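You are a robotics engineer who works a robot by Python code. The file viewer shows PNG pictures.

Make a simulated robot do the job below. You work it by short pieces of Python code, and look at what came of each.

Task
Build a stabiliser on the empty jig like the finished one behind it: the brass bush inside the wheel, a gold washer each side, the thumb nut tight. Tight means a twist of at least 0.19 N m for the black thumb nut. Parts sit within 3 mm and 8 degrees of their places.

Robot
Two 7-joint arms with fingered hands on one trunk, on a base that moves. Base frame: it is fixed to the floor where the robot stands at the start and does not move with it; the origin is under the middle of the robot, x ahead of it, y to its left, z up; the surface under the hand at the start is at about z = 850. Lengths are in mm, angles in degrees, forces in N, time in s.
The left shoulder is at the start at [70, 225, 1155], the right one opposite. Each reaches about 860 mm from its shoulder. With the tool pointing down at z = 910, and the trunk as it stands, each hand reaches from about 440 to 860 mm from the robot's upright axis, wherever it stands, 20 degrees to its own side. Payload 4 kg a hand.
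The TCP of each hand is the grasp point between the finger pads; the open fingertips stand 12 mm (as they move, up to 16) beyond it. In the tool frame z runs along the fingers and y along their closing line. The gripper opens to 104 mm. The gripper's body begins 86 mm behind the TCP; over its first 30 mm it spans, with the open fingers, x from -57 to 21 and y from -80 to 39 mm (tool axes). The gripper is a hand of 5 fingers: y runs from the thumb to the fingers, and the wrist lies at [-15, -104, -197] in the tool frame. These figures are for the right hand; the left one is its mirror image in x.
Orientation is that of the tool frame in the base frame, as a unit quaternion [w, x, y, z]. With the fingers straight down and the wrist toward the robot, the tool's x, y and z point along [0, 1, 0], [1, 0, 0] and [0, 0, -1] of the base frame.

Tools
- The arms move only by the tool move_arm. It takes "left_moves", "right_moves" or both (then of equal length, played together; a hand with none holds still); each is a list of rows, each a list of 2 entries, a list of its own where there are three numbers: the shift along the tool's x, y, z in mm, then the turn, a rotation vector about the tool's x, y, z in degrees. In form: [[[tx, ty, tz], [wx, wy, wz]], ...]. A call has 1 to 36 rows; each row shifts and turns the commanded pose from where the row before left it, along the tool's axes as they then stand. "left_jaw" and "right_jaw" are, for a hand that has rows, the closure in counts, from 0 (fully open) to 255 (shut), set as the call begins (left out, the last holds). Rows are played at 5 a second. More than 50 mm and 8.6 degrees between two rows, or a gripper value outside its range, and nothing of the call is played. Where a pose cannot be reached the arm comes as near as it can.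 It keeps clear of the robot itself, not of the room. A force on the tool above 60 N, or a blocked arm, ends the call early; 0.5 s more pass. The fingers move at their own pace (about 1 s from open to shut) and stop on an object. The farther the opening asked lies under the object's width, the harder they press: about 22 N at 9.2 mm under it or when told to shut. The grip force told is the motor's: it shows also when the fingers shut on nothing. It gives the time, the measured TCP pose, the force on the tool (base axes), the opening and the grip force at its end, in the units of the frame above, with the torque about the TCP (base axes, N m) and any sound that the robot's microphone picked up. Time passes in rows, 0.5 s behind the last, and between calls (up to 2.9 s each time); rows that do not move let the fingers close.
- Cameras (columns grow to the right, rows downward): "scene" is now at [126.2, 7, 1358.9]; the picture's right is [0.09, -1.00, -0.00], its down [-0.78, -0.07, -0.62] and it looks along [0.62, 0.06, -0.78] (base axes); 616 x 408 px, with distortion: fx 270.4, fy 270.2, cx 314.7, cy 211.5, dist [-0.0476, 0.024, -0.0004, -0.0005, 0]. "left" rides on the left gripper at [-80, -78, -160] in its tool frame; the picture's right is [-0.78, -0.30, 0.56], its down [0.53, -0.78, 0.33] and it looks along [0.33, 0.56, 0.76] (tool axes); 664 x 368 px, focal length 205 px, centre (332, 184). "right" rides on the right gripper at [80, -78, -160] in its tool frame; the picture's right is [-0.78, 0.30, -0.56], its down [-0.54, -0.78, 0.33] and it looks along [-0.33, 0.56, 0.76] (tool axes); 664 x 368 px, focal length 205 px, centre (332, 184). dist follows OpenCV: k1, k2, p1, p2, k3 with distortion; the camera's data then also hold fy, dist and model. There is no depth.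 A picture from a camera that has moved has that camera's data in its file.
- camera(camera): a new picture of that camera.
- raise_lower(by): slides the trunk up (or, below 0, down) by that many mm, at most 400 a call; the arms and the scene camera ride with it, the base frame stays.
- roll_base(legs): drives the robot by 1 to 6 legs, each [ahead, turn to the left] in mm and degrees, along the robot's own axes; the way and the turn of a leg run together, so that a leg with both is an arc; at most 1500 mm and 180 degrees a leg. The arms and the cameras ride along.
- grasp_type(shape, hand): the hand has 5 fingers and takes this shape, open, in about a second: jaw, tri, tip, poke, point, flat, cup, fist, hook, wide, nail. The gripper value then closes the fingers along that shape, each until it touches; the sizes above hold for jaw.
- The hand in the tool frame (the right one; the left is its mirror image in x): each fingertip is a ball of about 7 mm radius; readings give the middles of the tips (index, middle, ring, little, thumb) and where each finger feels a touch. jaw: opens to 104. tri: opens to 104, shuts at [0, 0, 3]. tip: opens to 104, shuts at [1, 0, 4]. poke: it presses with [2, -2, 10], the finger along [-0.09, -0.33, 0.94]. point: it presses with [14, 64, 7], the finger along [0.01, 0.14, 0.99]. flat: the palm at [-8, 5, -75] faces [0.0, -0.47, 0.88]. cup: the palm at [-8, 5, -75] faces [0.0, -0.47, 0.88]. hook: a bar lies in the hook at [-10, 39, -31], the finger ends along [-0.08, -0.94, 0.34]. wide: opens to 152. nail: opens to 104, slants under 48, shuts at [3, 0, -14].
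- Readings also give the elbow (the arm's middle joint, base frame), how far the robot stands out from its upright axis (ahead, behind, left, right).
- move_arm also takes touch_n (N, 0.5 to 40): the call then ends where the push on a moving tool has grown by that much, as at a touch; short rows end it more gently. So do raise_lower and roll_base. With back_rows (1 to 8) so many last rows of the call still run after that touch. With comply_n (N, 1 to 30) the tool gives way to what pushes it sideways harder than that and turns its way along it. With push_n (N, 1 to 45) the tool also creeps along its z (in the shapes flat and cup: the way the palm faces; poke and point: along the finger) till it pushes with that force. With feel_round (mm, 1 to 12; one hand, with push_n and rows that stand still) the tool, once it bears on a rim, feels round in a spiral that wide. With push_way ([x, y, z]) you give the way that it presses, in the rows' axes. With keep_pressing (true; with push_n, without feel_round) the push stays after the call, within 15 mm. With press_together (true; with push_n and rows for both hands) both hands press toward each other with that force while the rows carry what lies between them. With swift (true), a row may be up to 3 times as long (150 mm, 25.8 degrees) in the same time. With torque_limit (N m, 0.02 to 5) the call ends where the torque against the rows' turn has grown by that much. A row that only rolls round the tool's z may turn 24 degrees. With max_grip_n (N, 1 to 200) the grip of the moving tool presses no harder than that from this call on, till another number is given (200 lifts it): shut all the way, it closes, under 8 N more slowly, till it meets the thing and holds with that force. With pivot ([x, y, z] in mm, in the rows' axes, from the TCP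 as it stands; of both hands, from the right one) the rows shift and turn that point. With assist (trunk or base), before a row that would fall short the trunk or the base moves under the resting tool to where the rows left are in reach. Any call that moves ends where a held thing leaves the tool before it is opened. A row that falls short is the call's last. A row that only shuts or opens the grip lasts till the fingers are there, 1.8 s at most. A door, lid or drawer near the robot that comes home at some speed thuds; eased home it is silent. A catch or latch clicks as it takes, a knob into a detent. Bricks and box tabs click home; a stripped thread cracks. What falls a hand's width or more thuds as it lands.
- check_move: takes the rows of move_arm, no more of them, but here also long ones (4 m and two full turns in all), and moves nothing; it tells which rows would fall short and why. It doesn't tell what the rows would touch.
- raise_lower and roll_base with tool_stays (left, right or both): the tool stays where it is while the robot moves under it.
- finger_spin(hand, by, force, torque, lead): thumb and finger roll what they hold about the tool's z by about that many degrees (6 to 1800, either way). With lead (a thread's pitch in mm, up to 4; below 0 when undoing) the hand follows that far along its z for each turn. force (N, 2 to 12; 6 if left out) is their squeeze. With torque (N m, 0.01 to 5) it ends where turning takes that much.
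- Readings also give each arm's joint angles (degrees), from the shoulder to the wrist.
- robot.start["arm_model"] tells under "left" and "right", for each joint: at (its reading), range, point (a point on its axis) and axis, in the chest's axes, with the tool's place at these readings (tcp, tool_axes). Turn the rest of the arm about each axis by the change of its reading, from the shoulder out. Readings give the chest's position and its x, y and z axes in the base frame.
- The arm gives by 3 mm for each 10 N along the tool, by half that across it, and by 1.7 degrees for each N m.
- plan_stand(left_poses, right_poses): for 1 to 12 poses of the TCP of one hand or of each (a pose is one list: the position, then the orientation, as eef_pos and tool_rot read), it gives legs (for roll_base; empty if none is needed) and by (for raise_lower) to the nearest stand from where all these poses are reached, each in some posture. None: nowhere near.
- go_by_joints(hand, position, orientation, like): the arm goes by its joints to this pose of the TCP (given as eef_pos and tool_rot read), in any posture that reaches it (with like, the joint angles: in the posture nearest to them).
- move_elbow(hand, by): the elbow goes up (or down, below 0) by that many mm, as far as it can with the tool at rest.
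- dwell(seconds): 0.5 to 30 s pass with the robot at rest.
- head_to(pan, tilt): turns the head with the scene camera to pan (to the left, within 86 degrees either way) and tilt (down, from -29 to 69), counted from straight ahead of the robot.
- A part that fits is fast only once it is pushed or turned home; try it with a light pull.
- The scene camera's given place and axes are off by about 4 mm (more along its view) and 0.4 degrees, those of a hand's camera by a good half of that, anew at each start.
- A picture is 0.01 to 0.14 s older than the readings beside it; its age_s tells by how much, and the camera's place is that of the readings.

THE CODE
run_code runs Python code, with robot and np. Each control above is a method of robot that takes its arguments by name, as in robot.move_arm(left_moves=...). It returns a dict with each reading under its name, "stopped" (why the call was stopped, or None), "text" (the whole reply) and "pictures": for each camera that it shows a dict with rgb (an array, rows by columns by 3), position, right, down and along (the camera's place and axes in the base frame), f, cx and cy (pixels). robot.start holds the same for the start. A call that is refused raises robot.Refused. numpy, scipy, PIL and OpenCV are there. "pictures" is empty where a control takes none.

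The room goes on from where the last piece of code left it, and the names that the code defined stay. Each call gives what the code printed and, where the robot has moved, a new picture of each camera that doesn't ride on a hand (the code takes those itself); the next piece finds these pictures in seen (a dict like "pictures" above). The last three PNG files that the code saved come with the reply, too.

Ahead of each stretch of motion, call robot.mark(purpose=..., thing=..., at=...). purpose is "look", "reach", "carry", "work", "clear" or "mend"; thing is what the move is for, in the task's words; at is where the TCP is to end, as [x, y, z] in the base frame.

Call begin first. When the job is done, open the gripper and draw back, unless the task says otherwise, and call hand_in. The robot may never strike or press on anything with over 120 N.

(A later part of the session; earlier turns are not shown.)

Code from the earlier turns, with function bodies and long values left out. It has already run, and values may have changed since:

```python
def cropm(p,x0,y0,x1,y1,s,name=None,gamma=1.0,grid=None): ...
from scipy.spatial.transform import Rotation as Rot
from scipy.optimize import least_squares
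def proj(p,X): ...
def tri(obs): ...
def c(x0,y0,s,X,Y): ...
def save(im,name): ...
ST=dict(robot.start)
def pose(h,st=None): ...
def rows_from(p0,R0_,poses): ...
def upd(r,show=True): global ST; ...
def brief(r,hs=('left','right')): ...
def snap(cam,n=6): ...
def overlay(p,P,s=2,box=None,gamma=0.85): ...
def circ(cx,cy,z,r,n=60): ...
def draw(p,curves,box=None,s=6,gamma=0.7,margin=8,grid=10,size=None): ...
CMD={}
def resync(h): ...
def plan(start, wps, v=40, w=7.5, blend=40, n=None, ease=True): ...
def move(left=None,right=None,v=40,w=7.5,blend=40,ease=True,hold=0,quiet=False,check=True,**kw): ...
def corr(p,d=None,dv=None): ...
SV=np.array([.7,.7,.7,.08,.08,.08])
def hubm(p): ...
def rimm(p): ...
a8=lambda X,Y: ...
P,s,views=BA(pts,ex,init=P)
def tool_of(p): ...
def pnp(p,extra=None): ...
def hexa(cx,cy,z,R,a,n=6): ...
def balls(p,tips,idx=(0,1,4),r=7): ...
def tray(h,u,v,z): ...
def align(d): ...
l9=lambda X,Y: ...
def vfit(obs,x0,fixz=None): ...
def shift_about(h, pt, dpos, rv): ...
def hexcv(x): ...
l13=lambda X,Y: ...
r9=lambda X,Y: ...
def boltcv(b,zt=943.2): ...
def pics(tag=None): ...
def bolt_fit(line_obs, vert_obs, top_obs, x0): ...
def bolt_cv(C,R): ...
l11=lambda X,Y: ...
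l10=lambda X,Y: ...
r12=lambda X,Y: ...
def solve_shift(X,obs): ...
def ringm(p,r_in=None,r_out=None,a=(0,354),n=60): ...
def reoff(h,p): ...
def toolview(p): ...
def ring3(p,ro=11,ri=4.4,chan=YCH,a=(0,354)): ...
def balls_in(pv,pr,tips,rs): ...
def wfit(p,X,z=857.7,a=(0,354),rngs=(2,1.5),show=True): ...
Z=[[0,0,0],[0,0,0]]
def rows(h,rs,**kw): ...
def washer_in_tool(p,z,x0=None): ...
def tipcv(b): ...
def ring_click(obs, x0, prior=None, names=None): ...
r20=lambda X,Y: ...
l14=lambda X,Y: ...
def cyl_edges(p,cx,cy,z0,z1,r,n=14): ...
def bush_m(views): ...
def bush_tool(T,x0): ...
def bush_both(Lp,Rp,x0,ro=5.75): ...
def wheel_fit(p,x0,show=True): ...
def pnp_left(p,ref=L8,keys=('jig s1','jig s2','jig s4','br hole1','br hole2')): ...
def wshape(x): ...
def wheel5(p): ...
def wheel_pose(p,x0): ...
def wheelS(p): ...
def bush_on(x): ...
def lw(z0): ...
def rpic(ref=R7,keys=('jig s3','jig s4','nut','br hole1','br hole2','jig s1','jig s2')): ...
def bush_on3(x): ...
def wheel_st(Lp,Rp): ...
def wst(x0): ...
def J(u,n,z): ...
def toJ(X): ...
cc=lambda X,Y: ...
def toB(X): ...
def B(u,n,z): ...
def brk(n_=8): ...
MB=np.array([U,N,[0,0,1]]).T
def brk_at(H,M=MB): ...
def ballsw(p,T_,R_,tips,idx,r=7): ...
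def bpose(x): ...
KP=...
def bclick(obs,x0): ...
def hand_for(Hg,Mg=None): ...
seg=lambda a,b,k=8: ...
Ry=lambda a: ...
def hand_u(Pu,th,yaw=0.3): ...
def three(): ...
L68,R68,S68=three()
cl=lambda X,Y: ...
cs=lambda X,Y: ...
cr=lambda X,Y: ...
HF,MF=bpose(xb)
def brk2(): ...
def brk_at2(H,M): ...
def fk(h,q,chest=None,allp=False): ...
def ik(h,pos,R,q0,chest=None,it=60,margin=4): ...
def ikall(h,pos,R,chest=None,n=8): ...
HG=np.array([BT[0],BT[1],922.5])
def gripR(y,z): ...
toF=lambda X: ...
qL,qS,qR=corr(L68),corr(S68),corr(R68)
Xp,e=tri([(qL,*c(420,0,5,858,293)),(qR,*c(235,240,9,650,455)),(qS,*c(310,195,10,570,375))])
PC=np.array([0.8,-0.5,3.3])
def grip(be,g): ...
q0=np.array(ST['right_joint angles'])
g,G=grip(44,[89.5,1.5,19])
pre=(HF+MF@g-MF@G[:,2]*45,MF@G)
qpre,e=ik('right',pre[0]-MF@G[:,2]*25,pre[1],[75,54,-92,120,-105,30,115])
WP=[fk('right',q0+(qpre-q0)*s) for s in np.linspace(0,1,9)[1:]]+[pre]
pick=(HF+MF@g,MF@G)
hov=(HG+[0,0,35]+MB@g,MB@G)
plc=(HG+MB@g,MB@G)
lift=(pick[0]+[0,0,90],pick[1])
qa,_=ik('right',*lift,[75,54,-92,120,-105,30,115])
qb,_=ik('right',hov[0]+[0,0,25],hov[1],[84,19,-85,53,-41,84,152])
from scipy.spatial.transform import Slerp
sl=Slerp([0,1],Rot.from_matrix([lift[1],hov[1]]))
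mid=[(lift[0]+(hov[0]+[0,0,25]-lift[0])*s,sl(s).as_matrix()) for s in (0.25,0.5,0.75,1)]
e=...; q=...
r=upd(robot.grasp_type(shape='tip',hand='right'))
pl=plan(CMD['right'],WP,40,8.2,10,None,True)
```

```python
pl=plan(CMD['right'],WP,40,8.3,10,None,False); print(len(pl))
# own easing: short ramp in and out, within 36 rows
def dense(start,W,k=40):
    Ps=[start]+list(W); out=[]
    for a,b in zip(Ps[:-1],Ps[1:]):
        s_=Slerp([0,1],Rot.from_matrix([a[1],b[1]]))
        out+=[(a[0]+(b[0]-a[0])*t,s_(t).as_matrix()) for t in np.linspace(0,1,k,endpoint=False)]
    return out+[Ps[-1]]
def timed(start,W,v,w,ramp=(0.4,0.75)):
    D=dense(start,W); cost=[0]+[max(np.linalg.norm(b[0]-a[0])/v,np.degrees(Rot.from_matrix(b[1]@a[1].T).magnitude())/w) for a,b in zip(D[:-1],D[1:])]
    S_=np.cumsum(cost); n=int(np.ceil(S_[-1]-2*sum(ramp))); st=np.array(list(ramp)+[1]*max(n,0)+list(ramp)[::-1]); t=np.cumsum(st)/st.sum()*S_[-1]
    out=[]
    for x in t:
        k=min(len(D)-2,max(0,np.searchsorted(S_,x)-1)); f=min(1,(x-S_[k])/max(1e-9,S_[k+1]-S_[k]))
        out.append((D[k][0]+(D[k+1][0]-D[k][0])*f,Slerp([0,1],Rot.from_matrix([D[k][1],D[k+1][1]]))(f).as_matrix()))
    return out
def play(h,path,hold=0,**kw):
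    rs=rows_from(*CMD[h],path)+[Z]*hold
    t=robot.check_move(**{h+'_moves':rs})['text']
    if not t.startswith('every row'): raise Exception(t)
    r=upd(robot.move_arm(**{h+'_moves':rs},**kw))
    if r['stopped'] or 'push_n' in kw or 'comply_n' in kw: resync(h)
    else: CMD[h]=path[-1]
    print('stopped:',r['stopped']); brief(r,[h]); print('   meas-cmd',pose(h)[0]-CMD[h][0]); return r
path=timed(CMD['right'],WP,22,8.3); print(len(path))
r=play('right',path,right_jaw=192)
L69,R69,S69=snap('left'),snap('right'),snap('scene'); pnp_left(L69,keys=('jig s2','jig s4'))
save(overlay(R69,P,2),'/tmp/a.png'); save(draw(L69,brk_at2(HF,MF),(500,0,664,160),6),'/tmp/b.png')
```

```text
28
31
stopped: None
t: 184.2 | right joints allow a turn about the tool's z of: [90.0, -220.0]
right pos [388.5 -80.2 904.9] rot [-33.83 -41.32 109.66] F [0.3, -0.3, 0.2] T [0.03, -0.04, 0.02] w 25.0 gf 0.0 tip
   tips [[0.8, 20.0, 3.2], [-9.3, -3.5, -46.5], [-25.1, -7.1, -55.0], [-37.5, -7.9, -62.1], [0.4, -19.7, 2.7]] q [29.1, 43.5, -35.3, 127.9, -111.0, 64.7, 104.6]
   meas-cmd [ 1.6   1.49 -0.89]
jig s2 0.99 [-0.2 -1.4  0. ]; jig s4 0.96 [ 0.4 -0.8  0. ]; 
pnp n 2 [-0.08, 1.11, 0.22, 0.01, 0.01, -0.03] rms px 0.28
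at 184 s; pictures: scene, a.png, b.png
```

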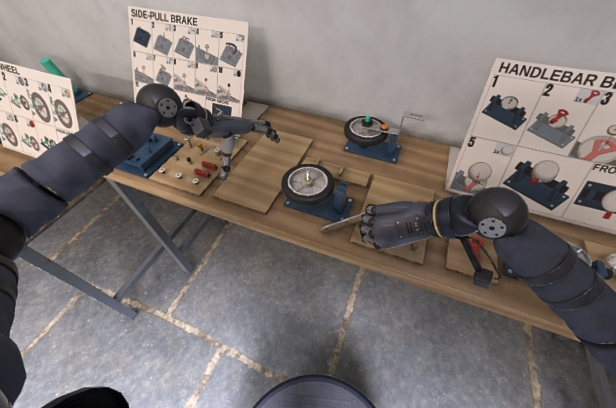

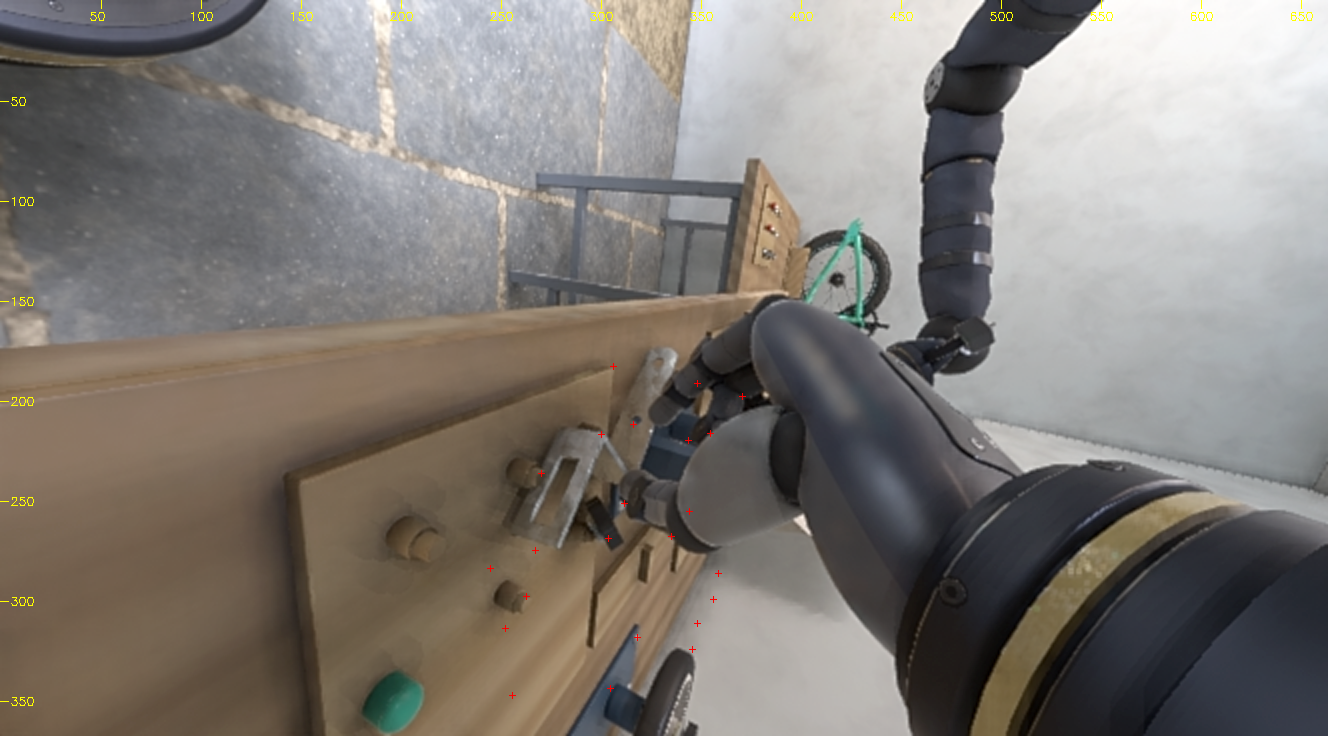

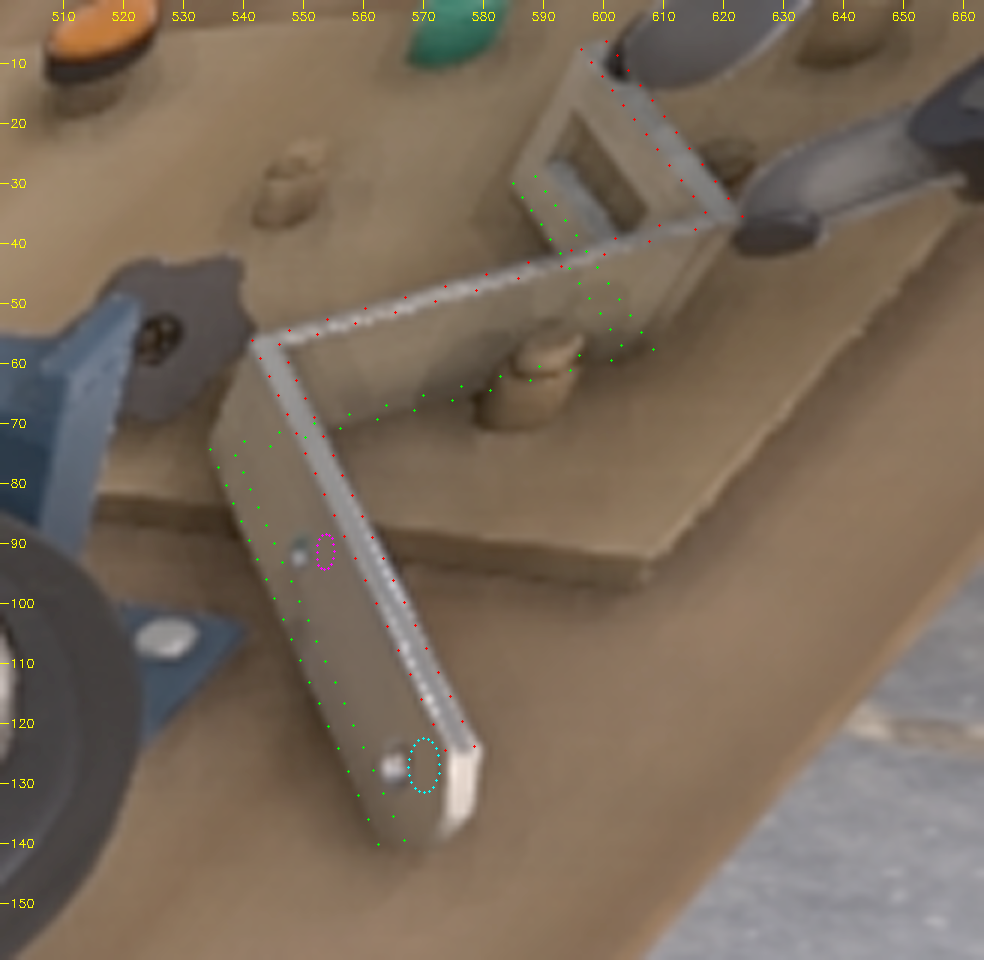

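```python
pg=[circ(399.5,-70.4,869,4.3,20),circ(*P['peg1'],4.3,20),circ(*P['peg2'],4.3,20)]
save(draw(R69,brk_at2(HF,MF)+pg,(240,160,370,310),7),'/tmp/a.png')
save(cropm(R69,170,250,230,368,8,None,0.8,10),'/tmp/b.png')
save(cropm(R69,240,160,370,310,7,None,0.7,10),'/tmp/c.png')
T_,R_=tool_of(R69); print(T_,toF(T_+R_@PC),np.degrees(Rot.from_matrix(R_@pick[1].T).as_rotvec()))
print({k:ST[k] for k in ST if 'chest' in k or 'trunk' in k or 'elbow' in k})
```

```text
[389.69 -80.36 903.8 ] [89.24 31.86 47.19] [-0.01 -0.1   0.1 ]
{'left_elbow': [202.1, 470.1, 1060.0], 'right_elbow': [138.7, -445.7, 940.9], 'trunk travel left (down, up)': [-647.0, 293.0], 'chest position': [-67.1, 0.2, 1150.5], 'chest axes': [[1.0, 0.0018, -0.0003], [-0.0018, 1.0, -0.0002], [0.0003, 0.0002, 1.0]]}
at 184 s; pictures: a.png, b.png, c.png
```

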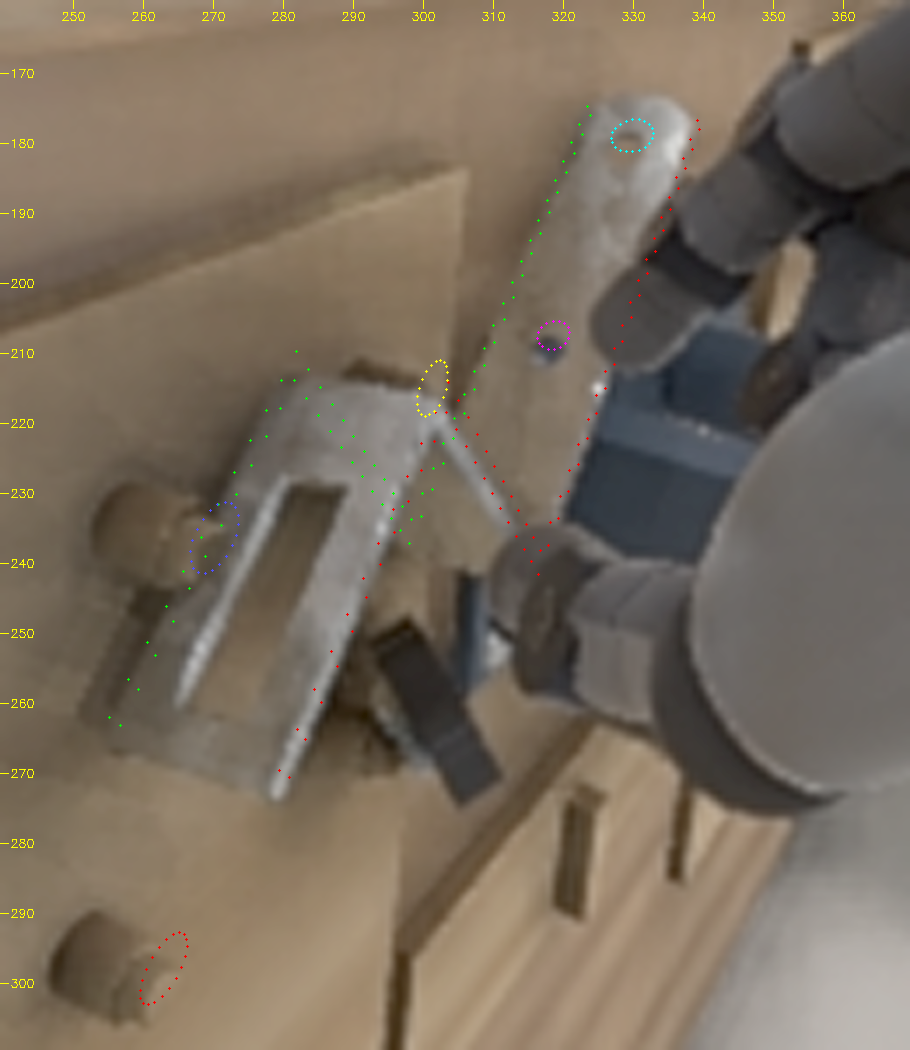

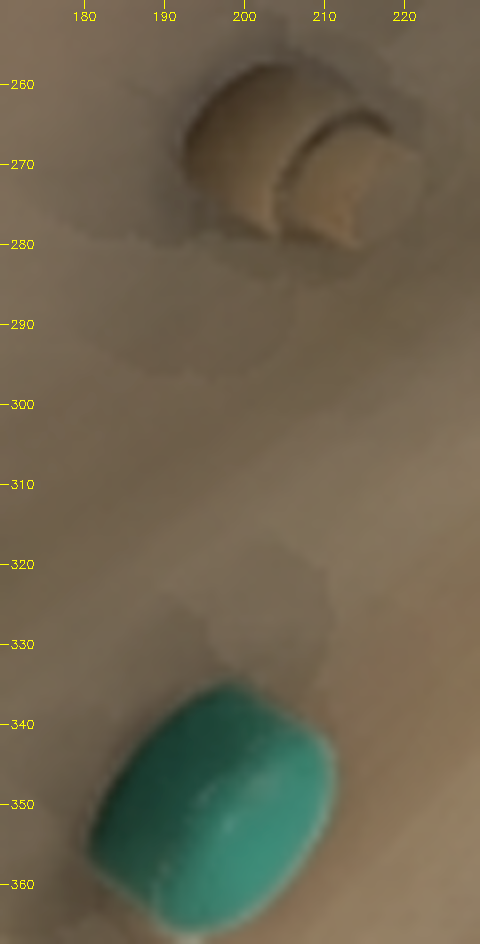

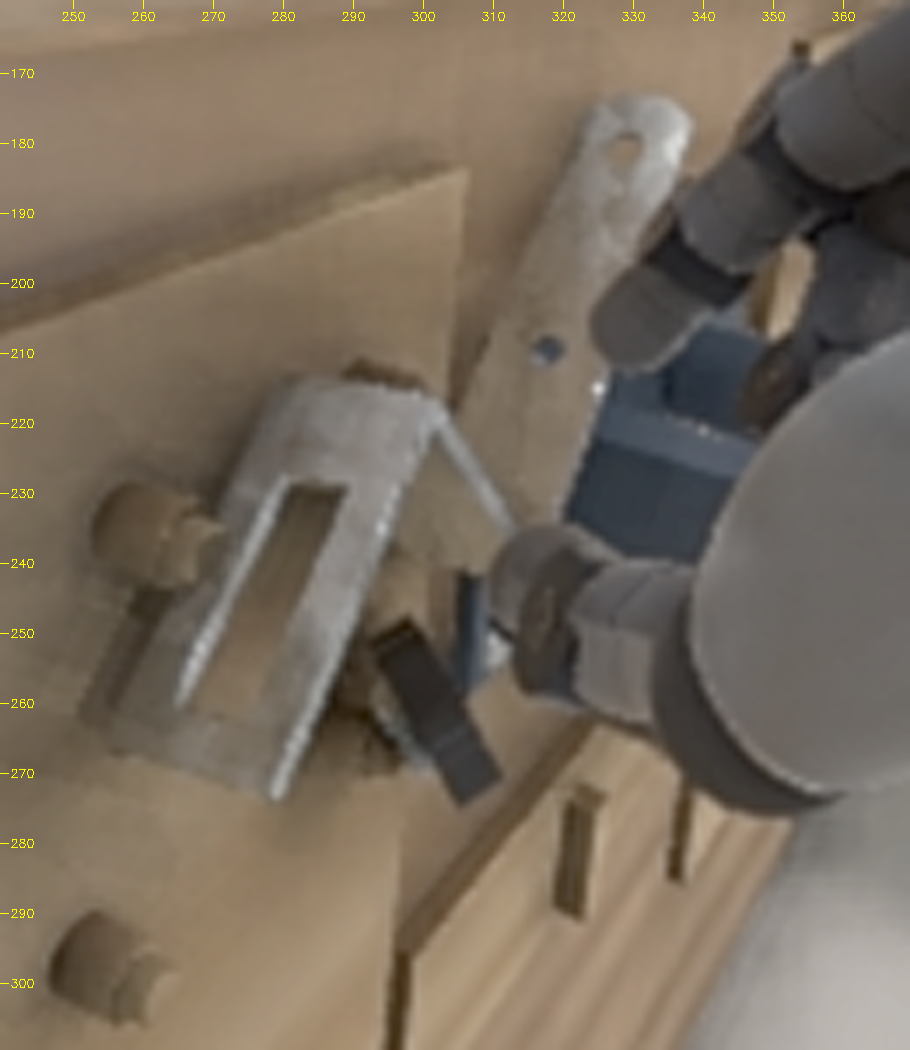

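```python
cr=lambda X,Y:c(240,160,7,X,Y)
ob=[(HF+MF@np.array(q),cr(*uv)) for q,uv in [((0,0,-1),(628,150)),((48.1,0,-1),(548,349)),((88.5,12,54),(434,405)),((140.3,12,53.5),(277,797)),((140.3,-12,55),(103,745)),((102.3,5,55),(348,487)),((102.3,-5,55),(288,482))]]
ob+=[(np.array([P['peg2'][0],P['peg2'][1],868.5]),cr(160,988))]
X=np.array([o[0] for o in ob]); uv=np.array([o[1] for o in ob])
s=least_squares(lambda d:np.concatenate([((proj(corr(R69,dv=d),X)-uv)/0.5).ravel(),d/SV/1.5]),np.zeros(6),loss='soft_l1'); R69['dv']=s.x; print(s.x,np.round(proj(corr(R69),X)-uv,1).tolist())
reoff('right',R69); T_,R_=tool_of(R69); print(toF(T_+R_@PC))
r=move(right=[(pick[0]-pick[1][:,2]*25,pick[1]),pick],v=7,blend=8,touch_n=2)
L70,R70=snap('left'),snap('right'); pnp_left(L70,keys=('jig s2','jig s4'))
tips=ST['right_fingertips']
save(draw(R70,brk_at2(HF,MF),(250,140,380,290),7),'/tmp/a.png')
T_,R_=tool_of(R70); print(toF(T_+R_@PC))
save(draw(L70,brk_at2(HF,MF)+ballsw(L70,T_,R_,tips,(0,4)),(520,0,650,100),9),'/tmp/b.png')
```

```text
[-2.09  1.64  0.09  0.11  0.06 -0.02] [[0.0, 0.2], [0.2, 0.5], [1.1, 0.5], [-0.1, 0.1], [-0.3, -0.6], [0.7, -0.1], [-0.1, -1.5], [-1.3, -0.1]]
tool [387.57 -78.64 904.02] reading [388.5 -80.2 904.9] rot err [ 0.1  -0.04  0.08]
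[86.83 32.33 48.4 ]
stopped: None
t: 186.5 | right joints allow a turn about the tool's z of: [90.0, -220.0]
right pos [416.6 -74.7 876.5] rot [-33.83 -41.32 109.66] F [0.3, 0.2, 1.0] T [-0.02, 0.04, -0.02] w 25.0 gf 0.2 tip
   tips [[0.8, 20.0, 3.2], [-9.3, -3.5, -46.5], [-25.1, -7.1, -55.0], [-37.5, -7.9, -62.1], [0.4, -19.7, 2.7]] q [29.2, 40.1, -37.6, 120.2, -112.0, 62.3, 98.9]
   meas-cmd [-0.34 -3.29  2.6 ]
jig s2 0.99 [ 0.  -1.2  0. ]; jig s4 0.95 [ 0.4 -0.6  0. ]; 
pnp n 2 [-0.13, 0.93, 0.2, 0.01, 0.01, -0.02] rms px 0.22
[92.74  2.03 20.02]
at 186 s; pictures: scene, a.png, b.png
```

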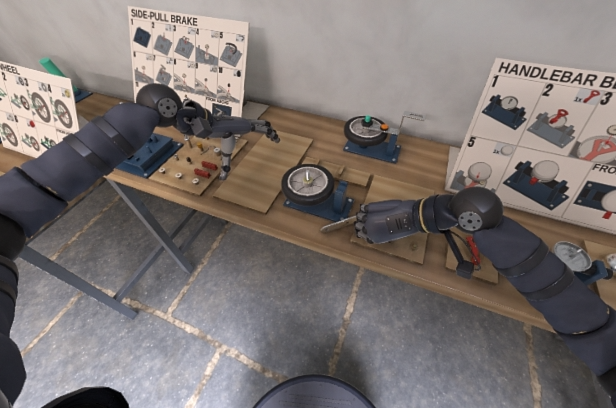

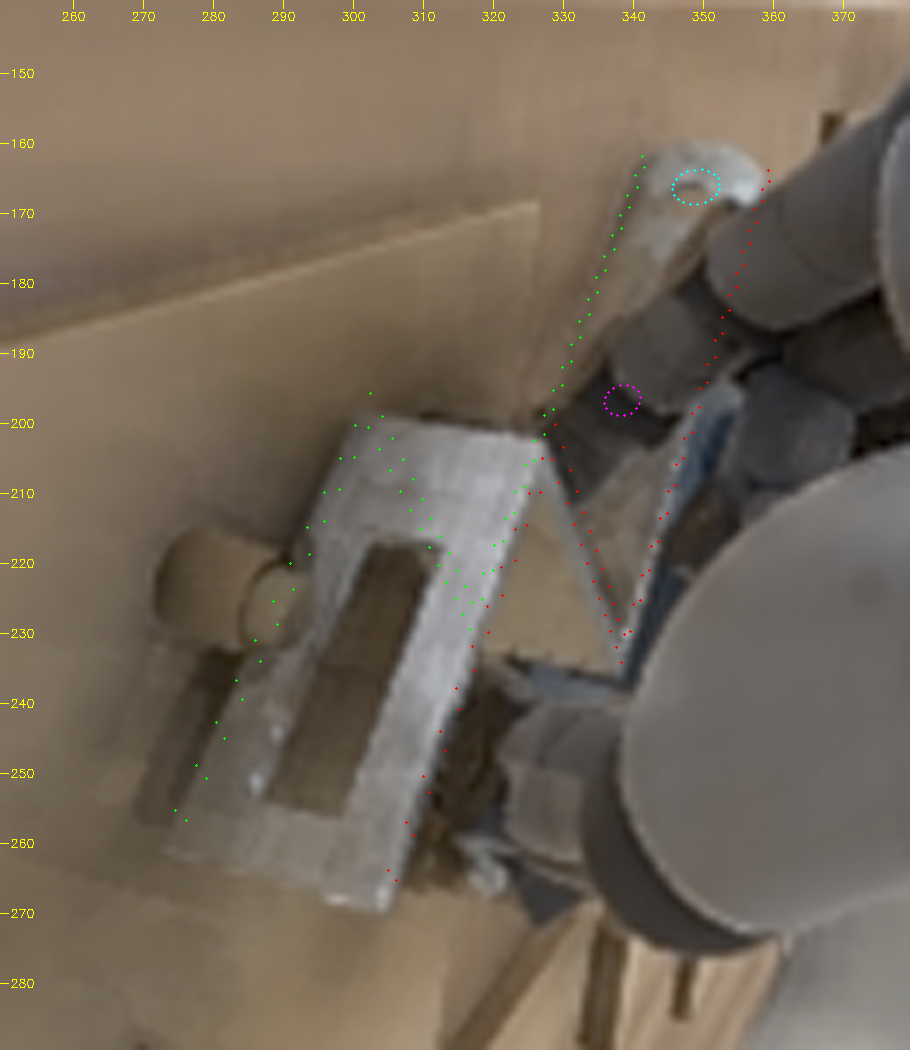

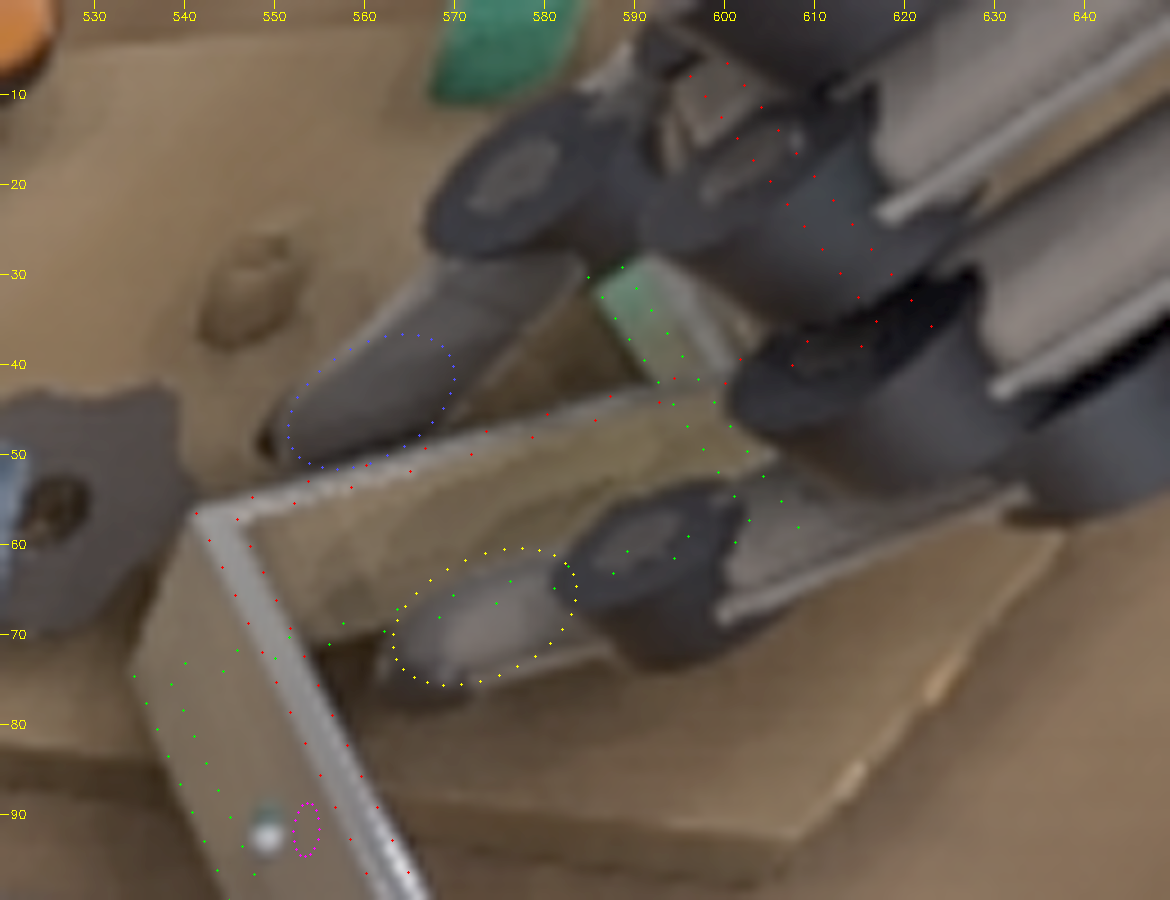

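```python
cr=lambda X,Y:c(250,140,7,X,Y)
ob=[(HF+MF@np.array(q),cr(*uv)) for q,uv in [((0,0,-1),(692,196)),((88.5,12,54),(541,442)),((140.3,12,53.5),(384,908)),((140.3,-12,55),(163,853)),((102.3,5,55),(441,548)),((102.3,-5,55),(370,543)),((90.5,12,-2.5),(625,672))]]
X=np.array([o[0] for o in ob]); uv=np.array([o[1] for o in ob])
s=least_squares(lambda d:np.concatenate([((proj(corr(R70,dv=d),X)-uv)/0.5).ravel(),d/SV/1.5]),np.zeros(6),loss='soft_l1'); R70['dv']=s.x; print(s.x,np.round(proj(corr(R70),X)-uv,1).tolist())
T_,R_=tool_of(R70); f=toF(T_+R_@np.array([0.6,0,3])); print(f)
reoff('right',R70)
d=MF@np.array([89.7-f[0],np.clip(1.5-f[1],-1,1),0]); print(d)
r=move(right=[(CMD['right'][0]+d,CMD['right'][1])],v=2,hold=5,right_jaw=255,max_grip_n=20)
L71,R71=snap('left'),snap('right'); pnp_left(L71,keys=('jig s2','jig s4'))
tips=ST['right_fingertips']
save(draw(R71,brk_at2(HF,MF),(250,140,380,290),7),'/tmp/a.png')
save(draw(L71,brk_at2(HF,MF),(500,0,664,160),6),'/tmp/b.png')
```

```text
[-1.06  3.06 -0.5   0.06  0.07 -0.05] [[0.1, 0.9], [1.0, 1.8], [-0.3, 0.2], [-0.1, -1.7], [1.2, -0.8], [-0.2, -2.3], [-1.2, 0.8]]
[89.04  2.16 19.77]
tool [416.3  -71.71 874.21] reading [416.6 -74.7 876.5] rot err [-0.06 -0.01  0.07]
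[ 0.3  -0.65 -0.6 ]
stopped: None
t: 189.0 | right joints allow a turn about the tool's z of: [90.0, -220.0]
right pos [418.4 -74.2 873.9] rot [-33.83 -41.32 109.66] F [0.0, -0.3, 0.3] T [0.05, 0.0, 0.01] w 0.0 gf 20.0 tip
   tips [[3.0, 3.5, 4.6], [-8.8, -3.2, -56.8], [-24.2, -6.3, -63.6], [-37.0, -5.7, -68.5], [0.3, -9.1, 2.3]] q [29.1, 40.1, -37.6, 119.9, -111.8, 62.1, 98.5]
    right_mean force: [-0.19, 0.04, 0.24]
    right_touch: [[1.7, -1.1, 4.0], -, -, -, [0.2, -3.4, 3.3]]
   meas-cmd [ 1.8  -1.84  0.29]
jig s2 0.99 [ 0.  -1.2  0. ]; jig s4 0.96 [ 0.6 -1.   0. ]; 
pnp n 2 [-0.17, 0.92, 0.07, 0.02, 0.01, -0.04] rms px 0.23
at 189 s; pictures: scene, a.png, b.png
```

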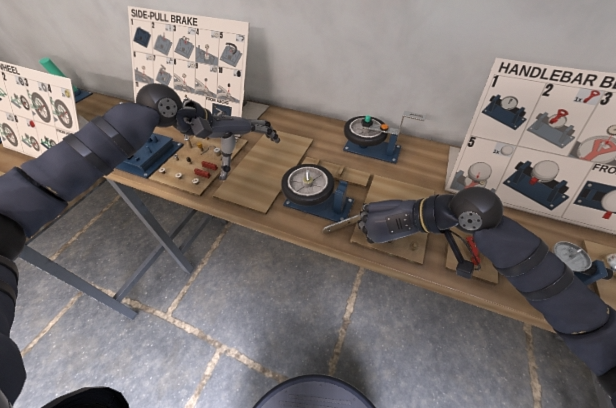

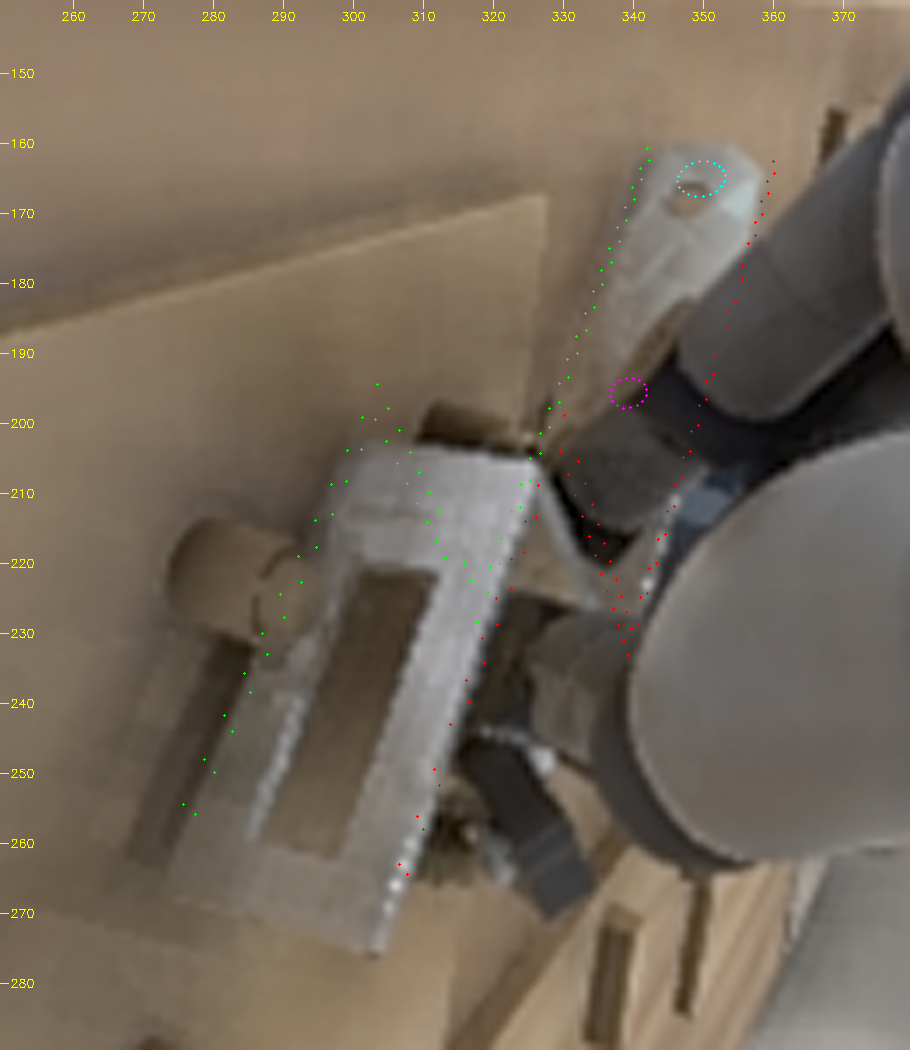

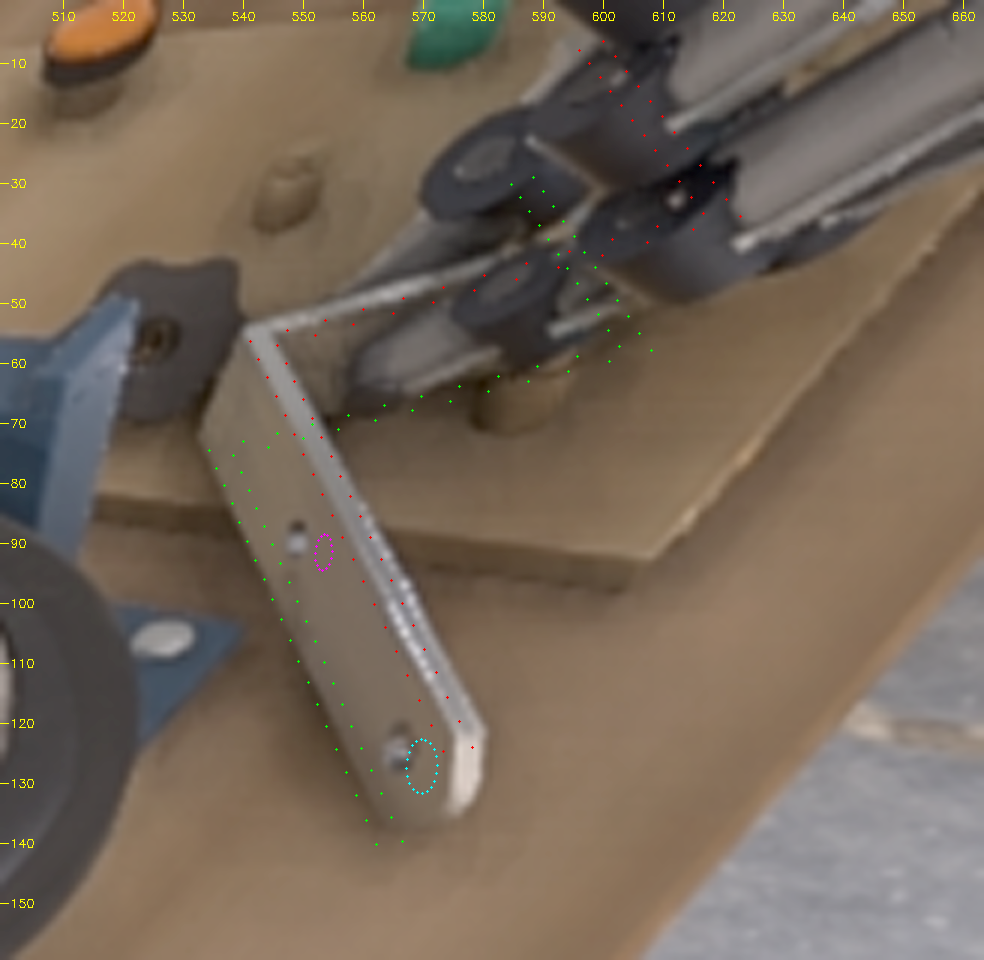

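```python
robot.mark(purpose='carry',thing='bracket',at=plc[0].tolist())
r=move(right=[(CMD['right'][0]+[0,0,32],CMD['right'][1])],v=6)
L72,R72,S72=snap('left'),snap('right'),snap('scene'); pnp_left(L72,keys=('jig s2','jig s4'))
Hn=HF+MF@[2,0,0]+[0,0,32]
save(draw(R72,brk_at2(Hn,MF),(250,140,380,290),7),'/tmp/a.png')
save(draw(L72,brk_at2(Hn,MF),(500,0,664,160),6),'/tmp/b.png')
save(draw(S72,brk_at2(Hn,MF),(310,180,430,255),9),'/tmp/c.png')
```

```text
stopped: None
t: 190.8 | right joints allow a turn about the tool's z of: [90.0, -220.0]
right pos [418.7 -74.7 906.8] rot [-33.93 -41.23 109.78] F [-0.1, 0.6, -1.2] T [-0.01, -0.01, 0.01] w 0.0 gf 20.4 tip
   tips [[3.0, 3.5, 4.6], [-8.9, -1.6, -58.3], [-24.8, -4.0, -65.5], [-36.7, -4.7, -70.3], [-2.5, -8.1, 2.9]] q [32.9, 40.0, -36.3, 121.8, -110.1, 65.9, 102.0]
    right_touch: [[1.2, -0.4, 3.1], -, -, -, [0.1, -3.4, 3.5]]
   meas-cmd [ 2.1  -2.34  1.19]
jig s2 0.99 [ 0.  -1.2  0. ]; jig s4 0.96 [ 0.6 -0.8  0. ]; 
pnp n 2 [-0.19, 0.94, 0.15, 0.01, 0.01, -0.04] rms px 0.25
at 191 s; pictures: scene, a.png, b.png, c.png
```

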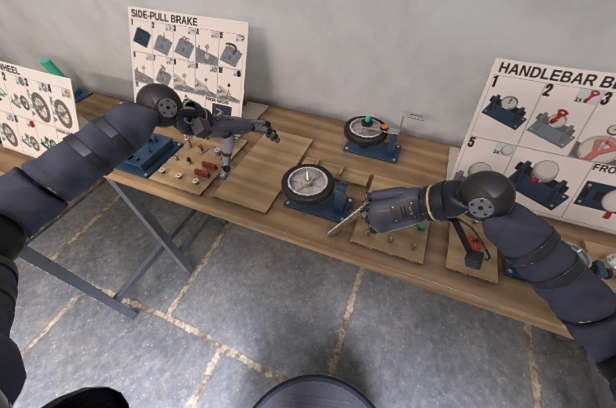

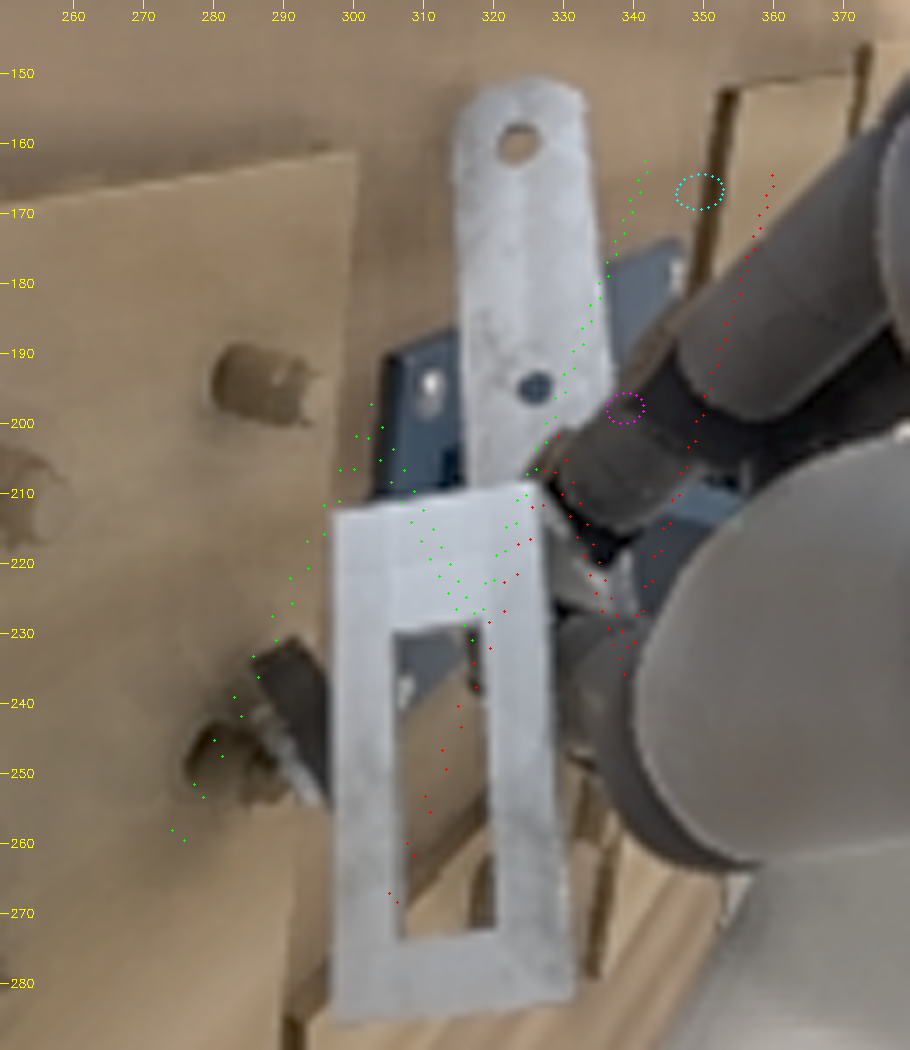

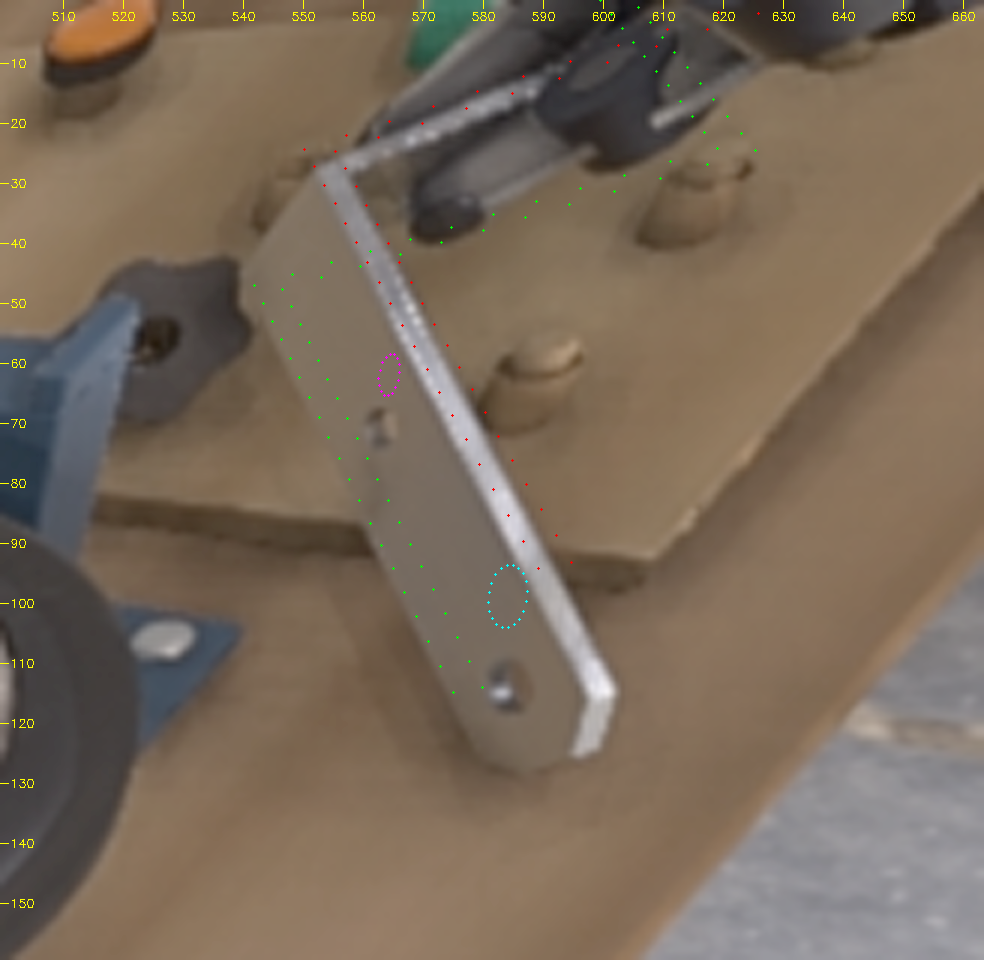

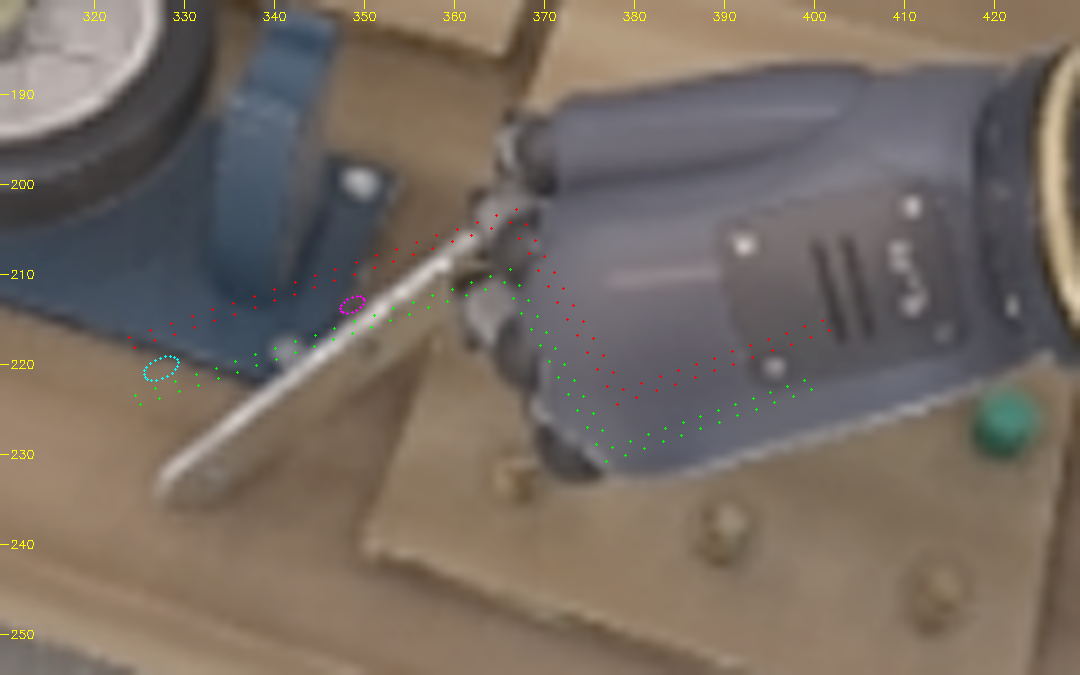

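```python
KP.update({'tp':(88,12,55),'tm':(88,-12,55),'ep':(140.3,12,55),'em':(140.3,-12,55),'s1p':(102.3,5,55),'s1m':(102.3,-5,55),'s2p':(133.5,5,55),'s2m':(133.5,-5,55),'h1u':(0,0,-3),'h2u':(48.1,0,-3),'h1t':(0,0,0)})
cr=lambda X,Y:c(250,140,7,X,Y); cl=lambda X,Y:c(500,0,6,X,Y); cs=lambda X,Y:c(310,180,9,X,Y)
x0=[*Hn,*np.degrees(Rot.from_matrix(MB.T@MF).as_rotvec())]
obR=[(R72,'h1b',cr(519,144)),(R72,'h2b',cr(535,388)),(R72,'tp',cr(541,481)),(R72,'tm',cr(333,510)),(R72,'ep',cr(574,1000)),(R72,'em',cr(333,1024)),(R72,'s1p',cr(481,622)),(R72,'s1m',cr(394,631)),(R72,'s2p',cr(497,927)),(R72,'s2m',cr(399,940))]
xb=bclick(obR,x0); H,M=bpose(xb)
xb=bclick(obR+[(L72,'h1u',cl(508,688)),(L72,'h2u',cl(380,428)),(L72,'heelmid_p',cl(331,171)),(L72,'nose_p',cl(600,692))],xb); H,M=bpose(xb)
T_,R_=tool_of(R72); Ht=R_.T@(H-T_); Mt=R_.T@M
print('turn in bracket axes',np.degrees(Rot.from_matrix(G@Mt).as_rotvec()),'nose low',H+M@[-6,-12,-1.5],'heel',H+M@[90,-12,-1.5])
for i in (0,4): print('tip in bracket',np.round(Mt.T@(np.array(ST['right_fingertips'][i])-Ht),1))
print('tool axes in bracket\n',Mt.T)
save(draw(R72,brk_at2(H,M),(250,140,380,290),7),'/tmp/a.png')
save(draw(L72,brk_at2(H,M),(500,0,664,160),6),'/tmp/b.png')
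```

```text
click fit [389.47, -0.23, 864.59, 92.65, 21.2, 59.5] [-0.1 -0.1  0.   0.  -0.4  0.2  0.2  0.6 -0.1 -0.  -0.2 -0.   0.3 -0.9  0.1 -0.4  0.1  0.3  0.  -0. ]
click fit [390.43, 0.69, 863.84, 92.65, 21.34, 59.72] [-0.3  0.3 -0.1  0.3 -0.7  0.6  0.3  1.1 -0.3 -0.4  0.  -0.3  0.2 -0.6  0.1 -0.   0.   0.2  0.2 -0.2  0.5  0.1  0.2  0.5 -0.2 -0.4 -0.1 -0.7]
turn in bracket axes [ 1.63 10.92 19.81] nose low [391.38   1.69 850.41] heel [441.89 -68.78 891.62]
tip in bracket [82.7  0.3 19.5]
tip in bracket [95.6  1.  19. ]
tool axes in bracket
 [[-0.37 -0.92 -0.12]
 [-0.61  0.33 -0.72]
 [ 0.7  -0.19 -0.69]]
at 191 s; pictures: a.png, b.png
```

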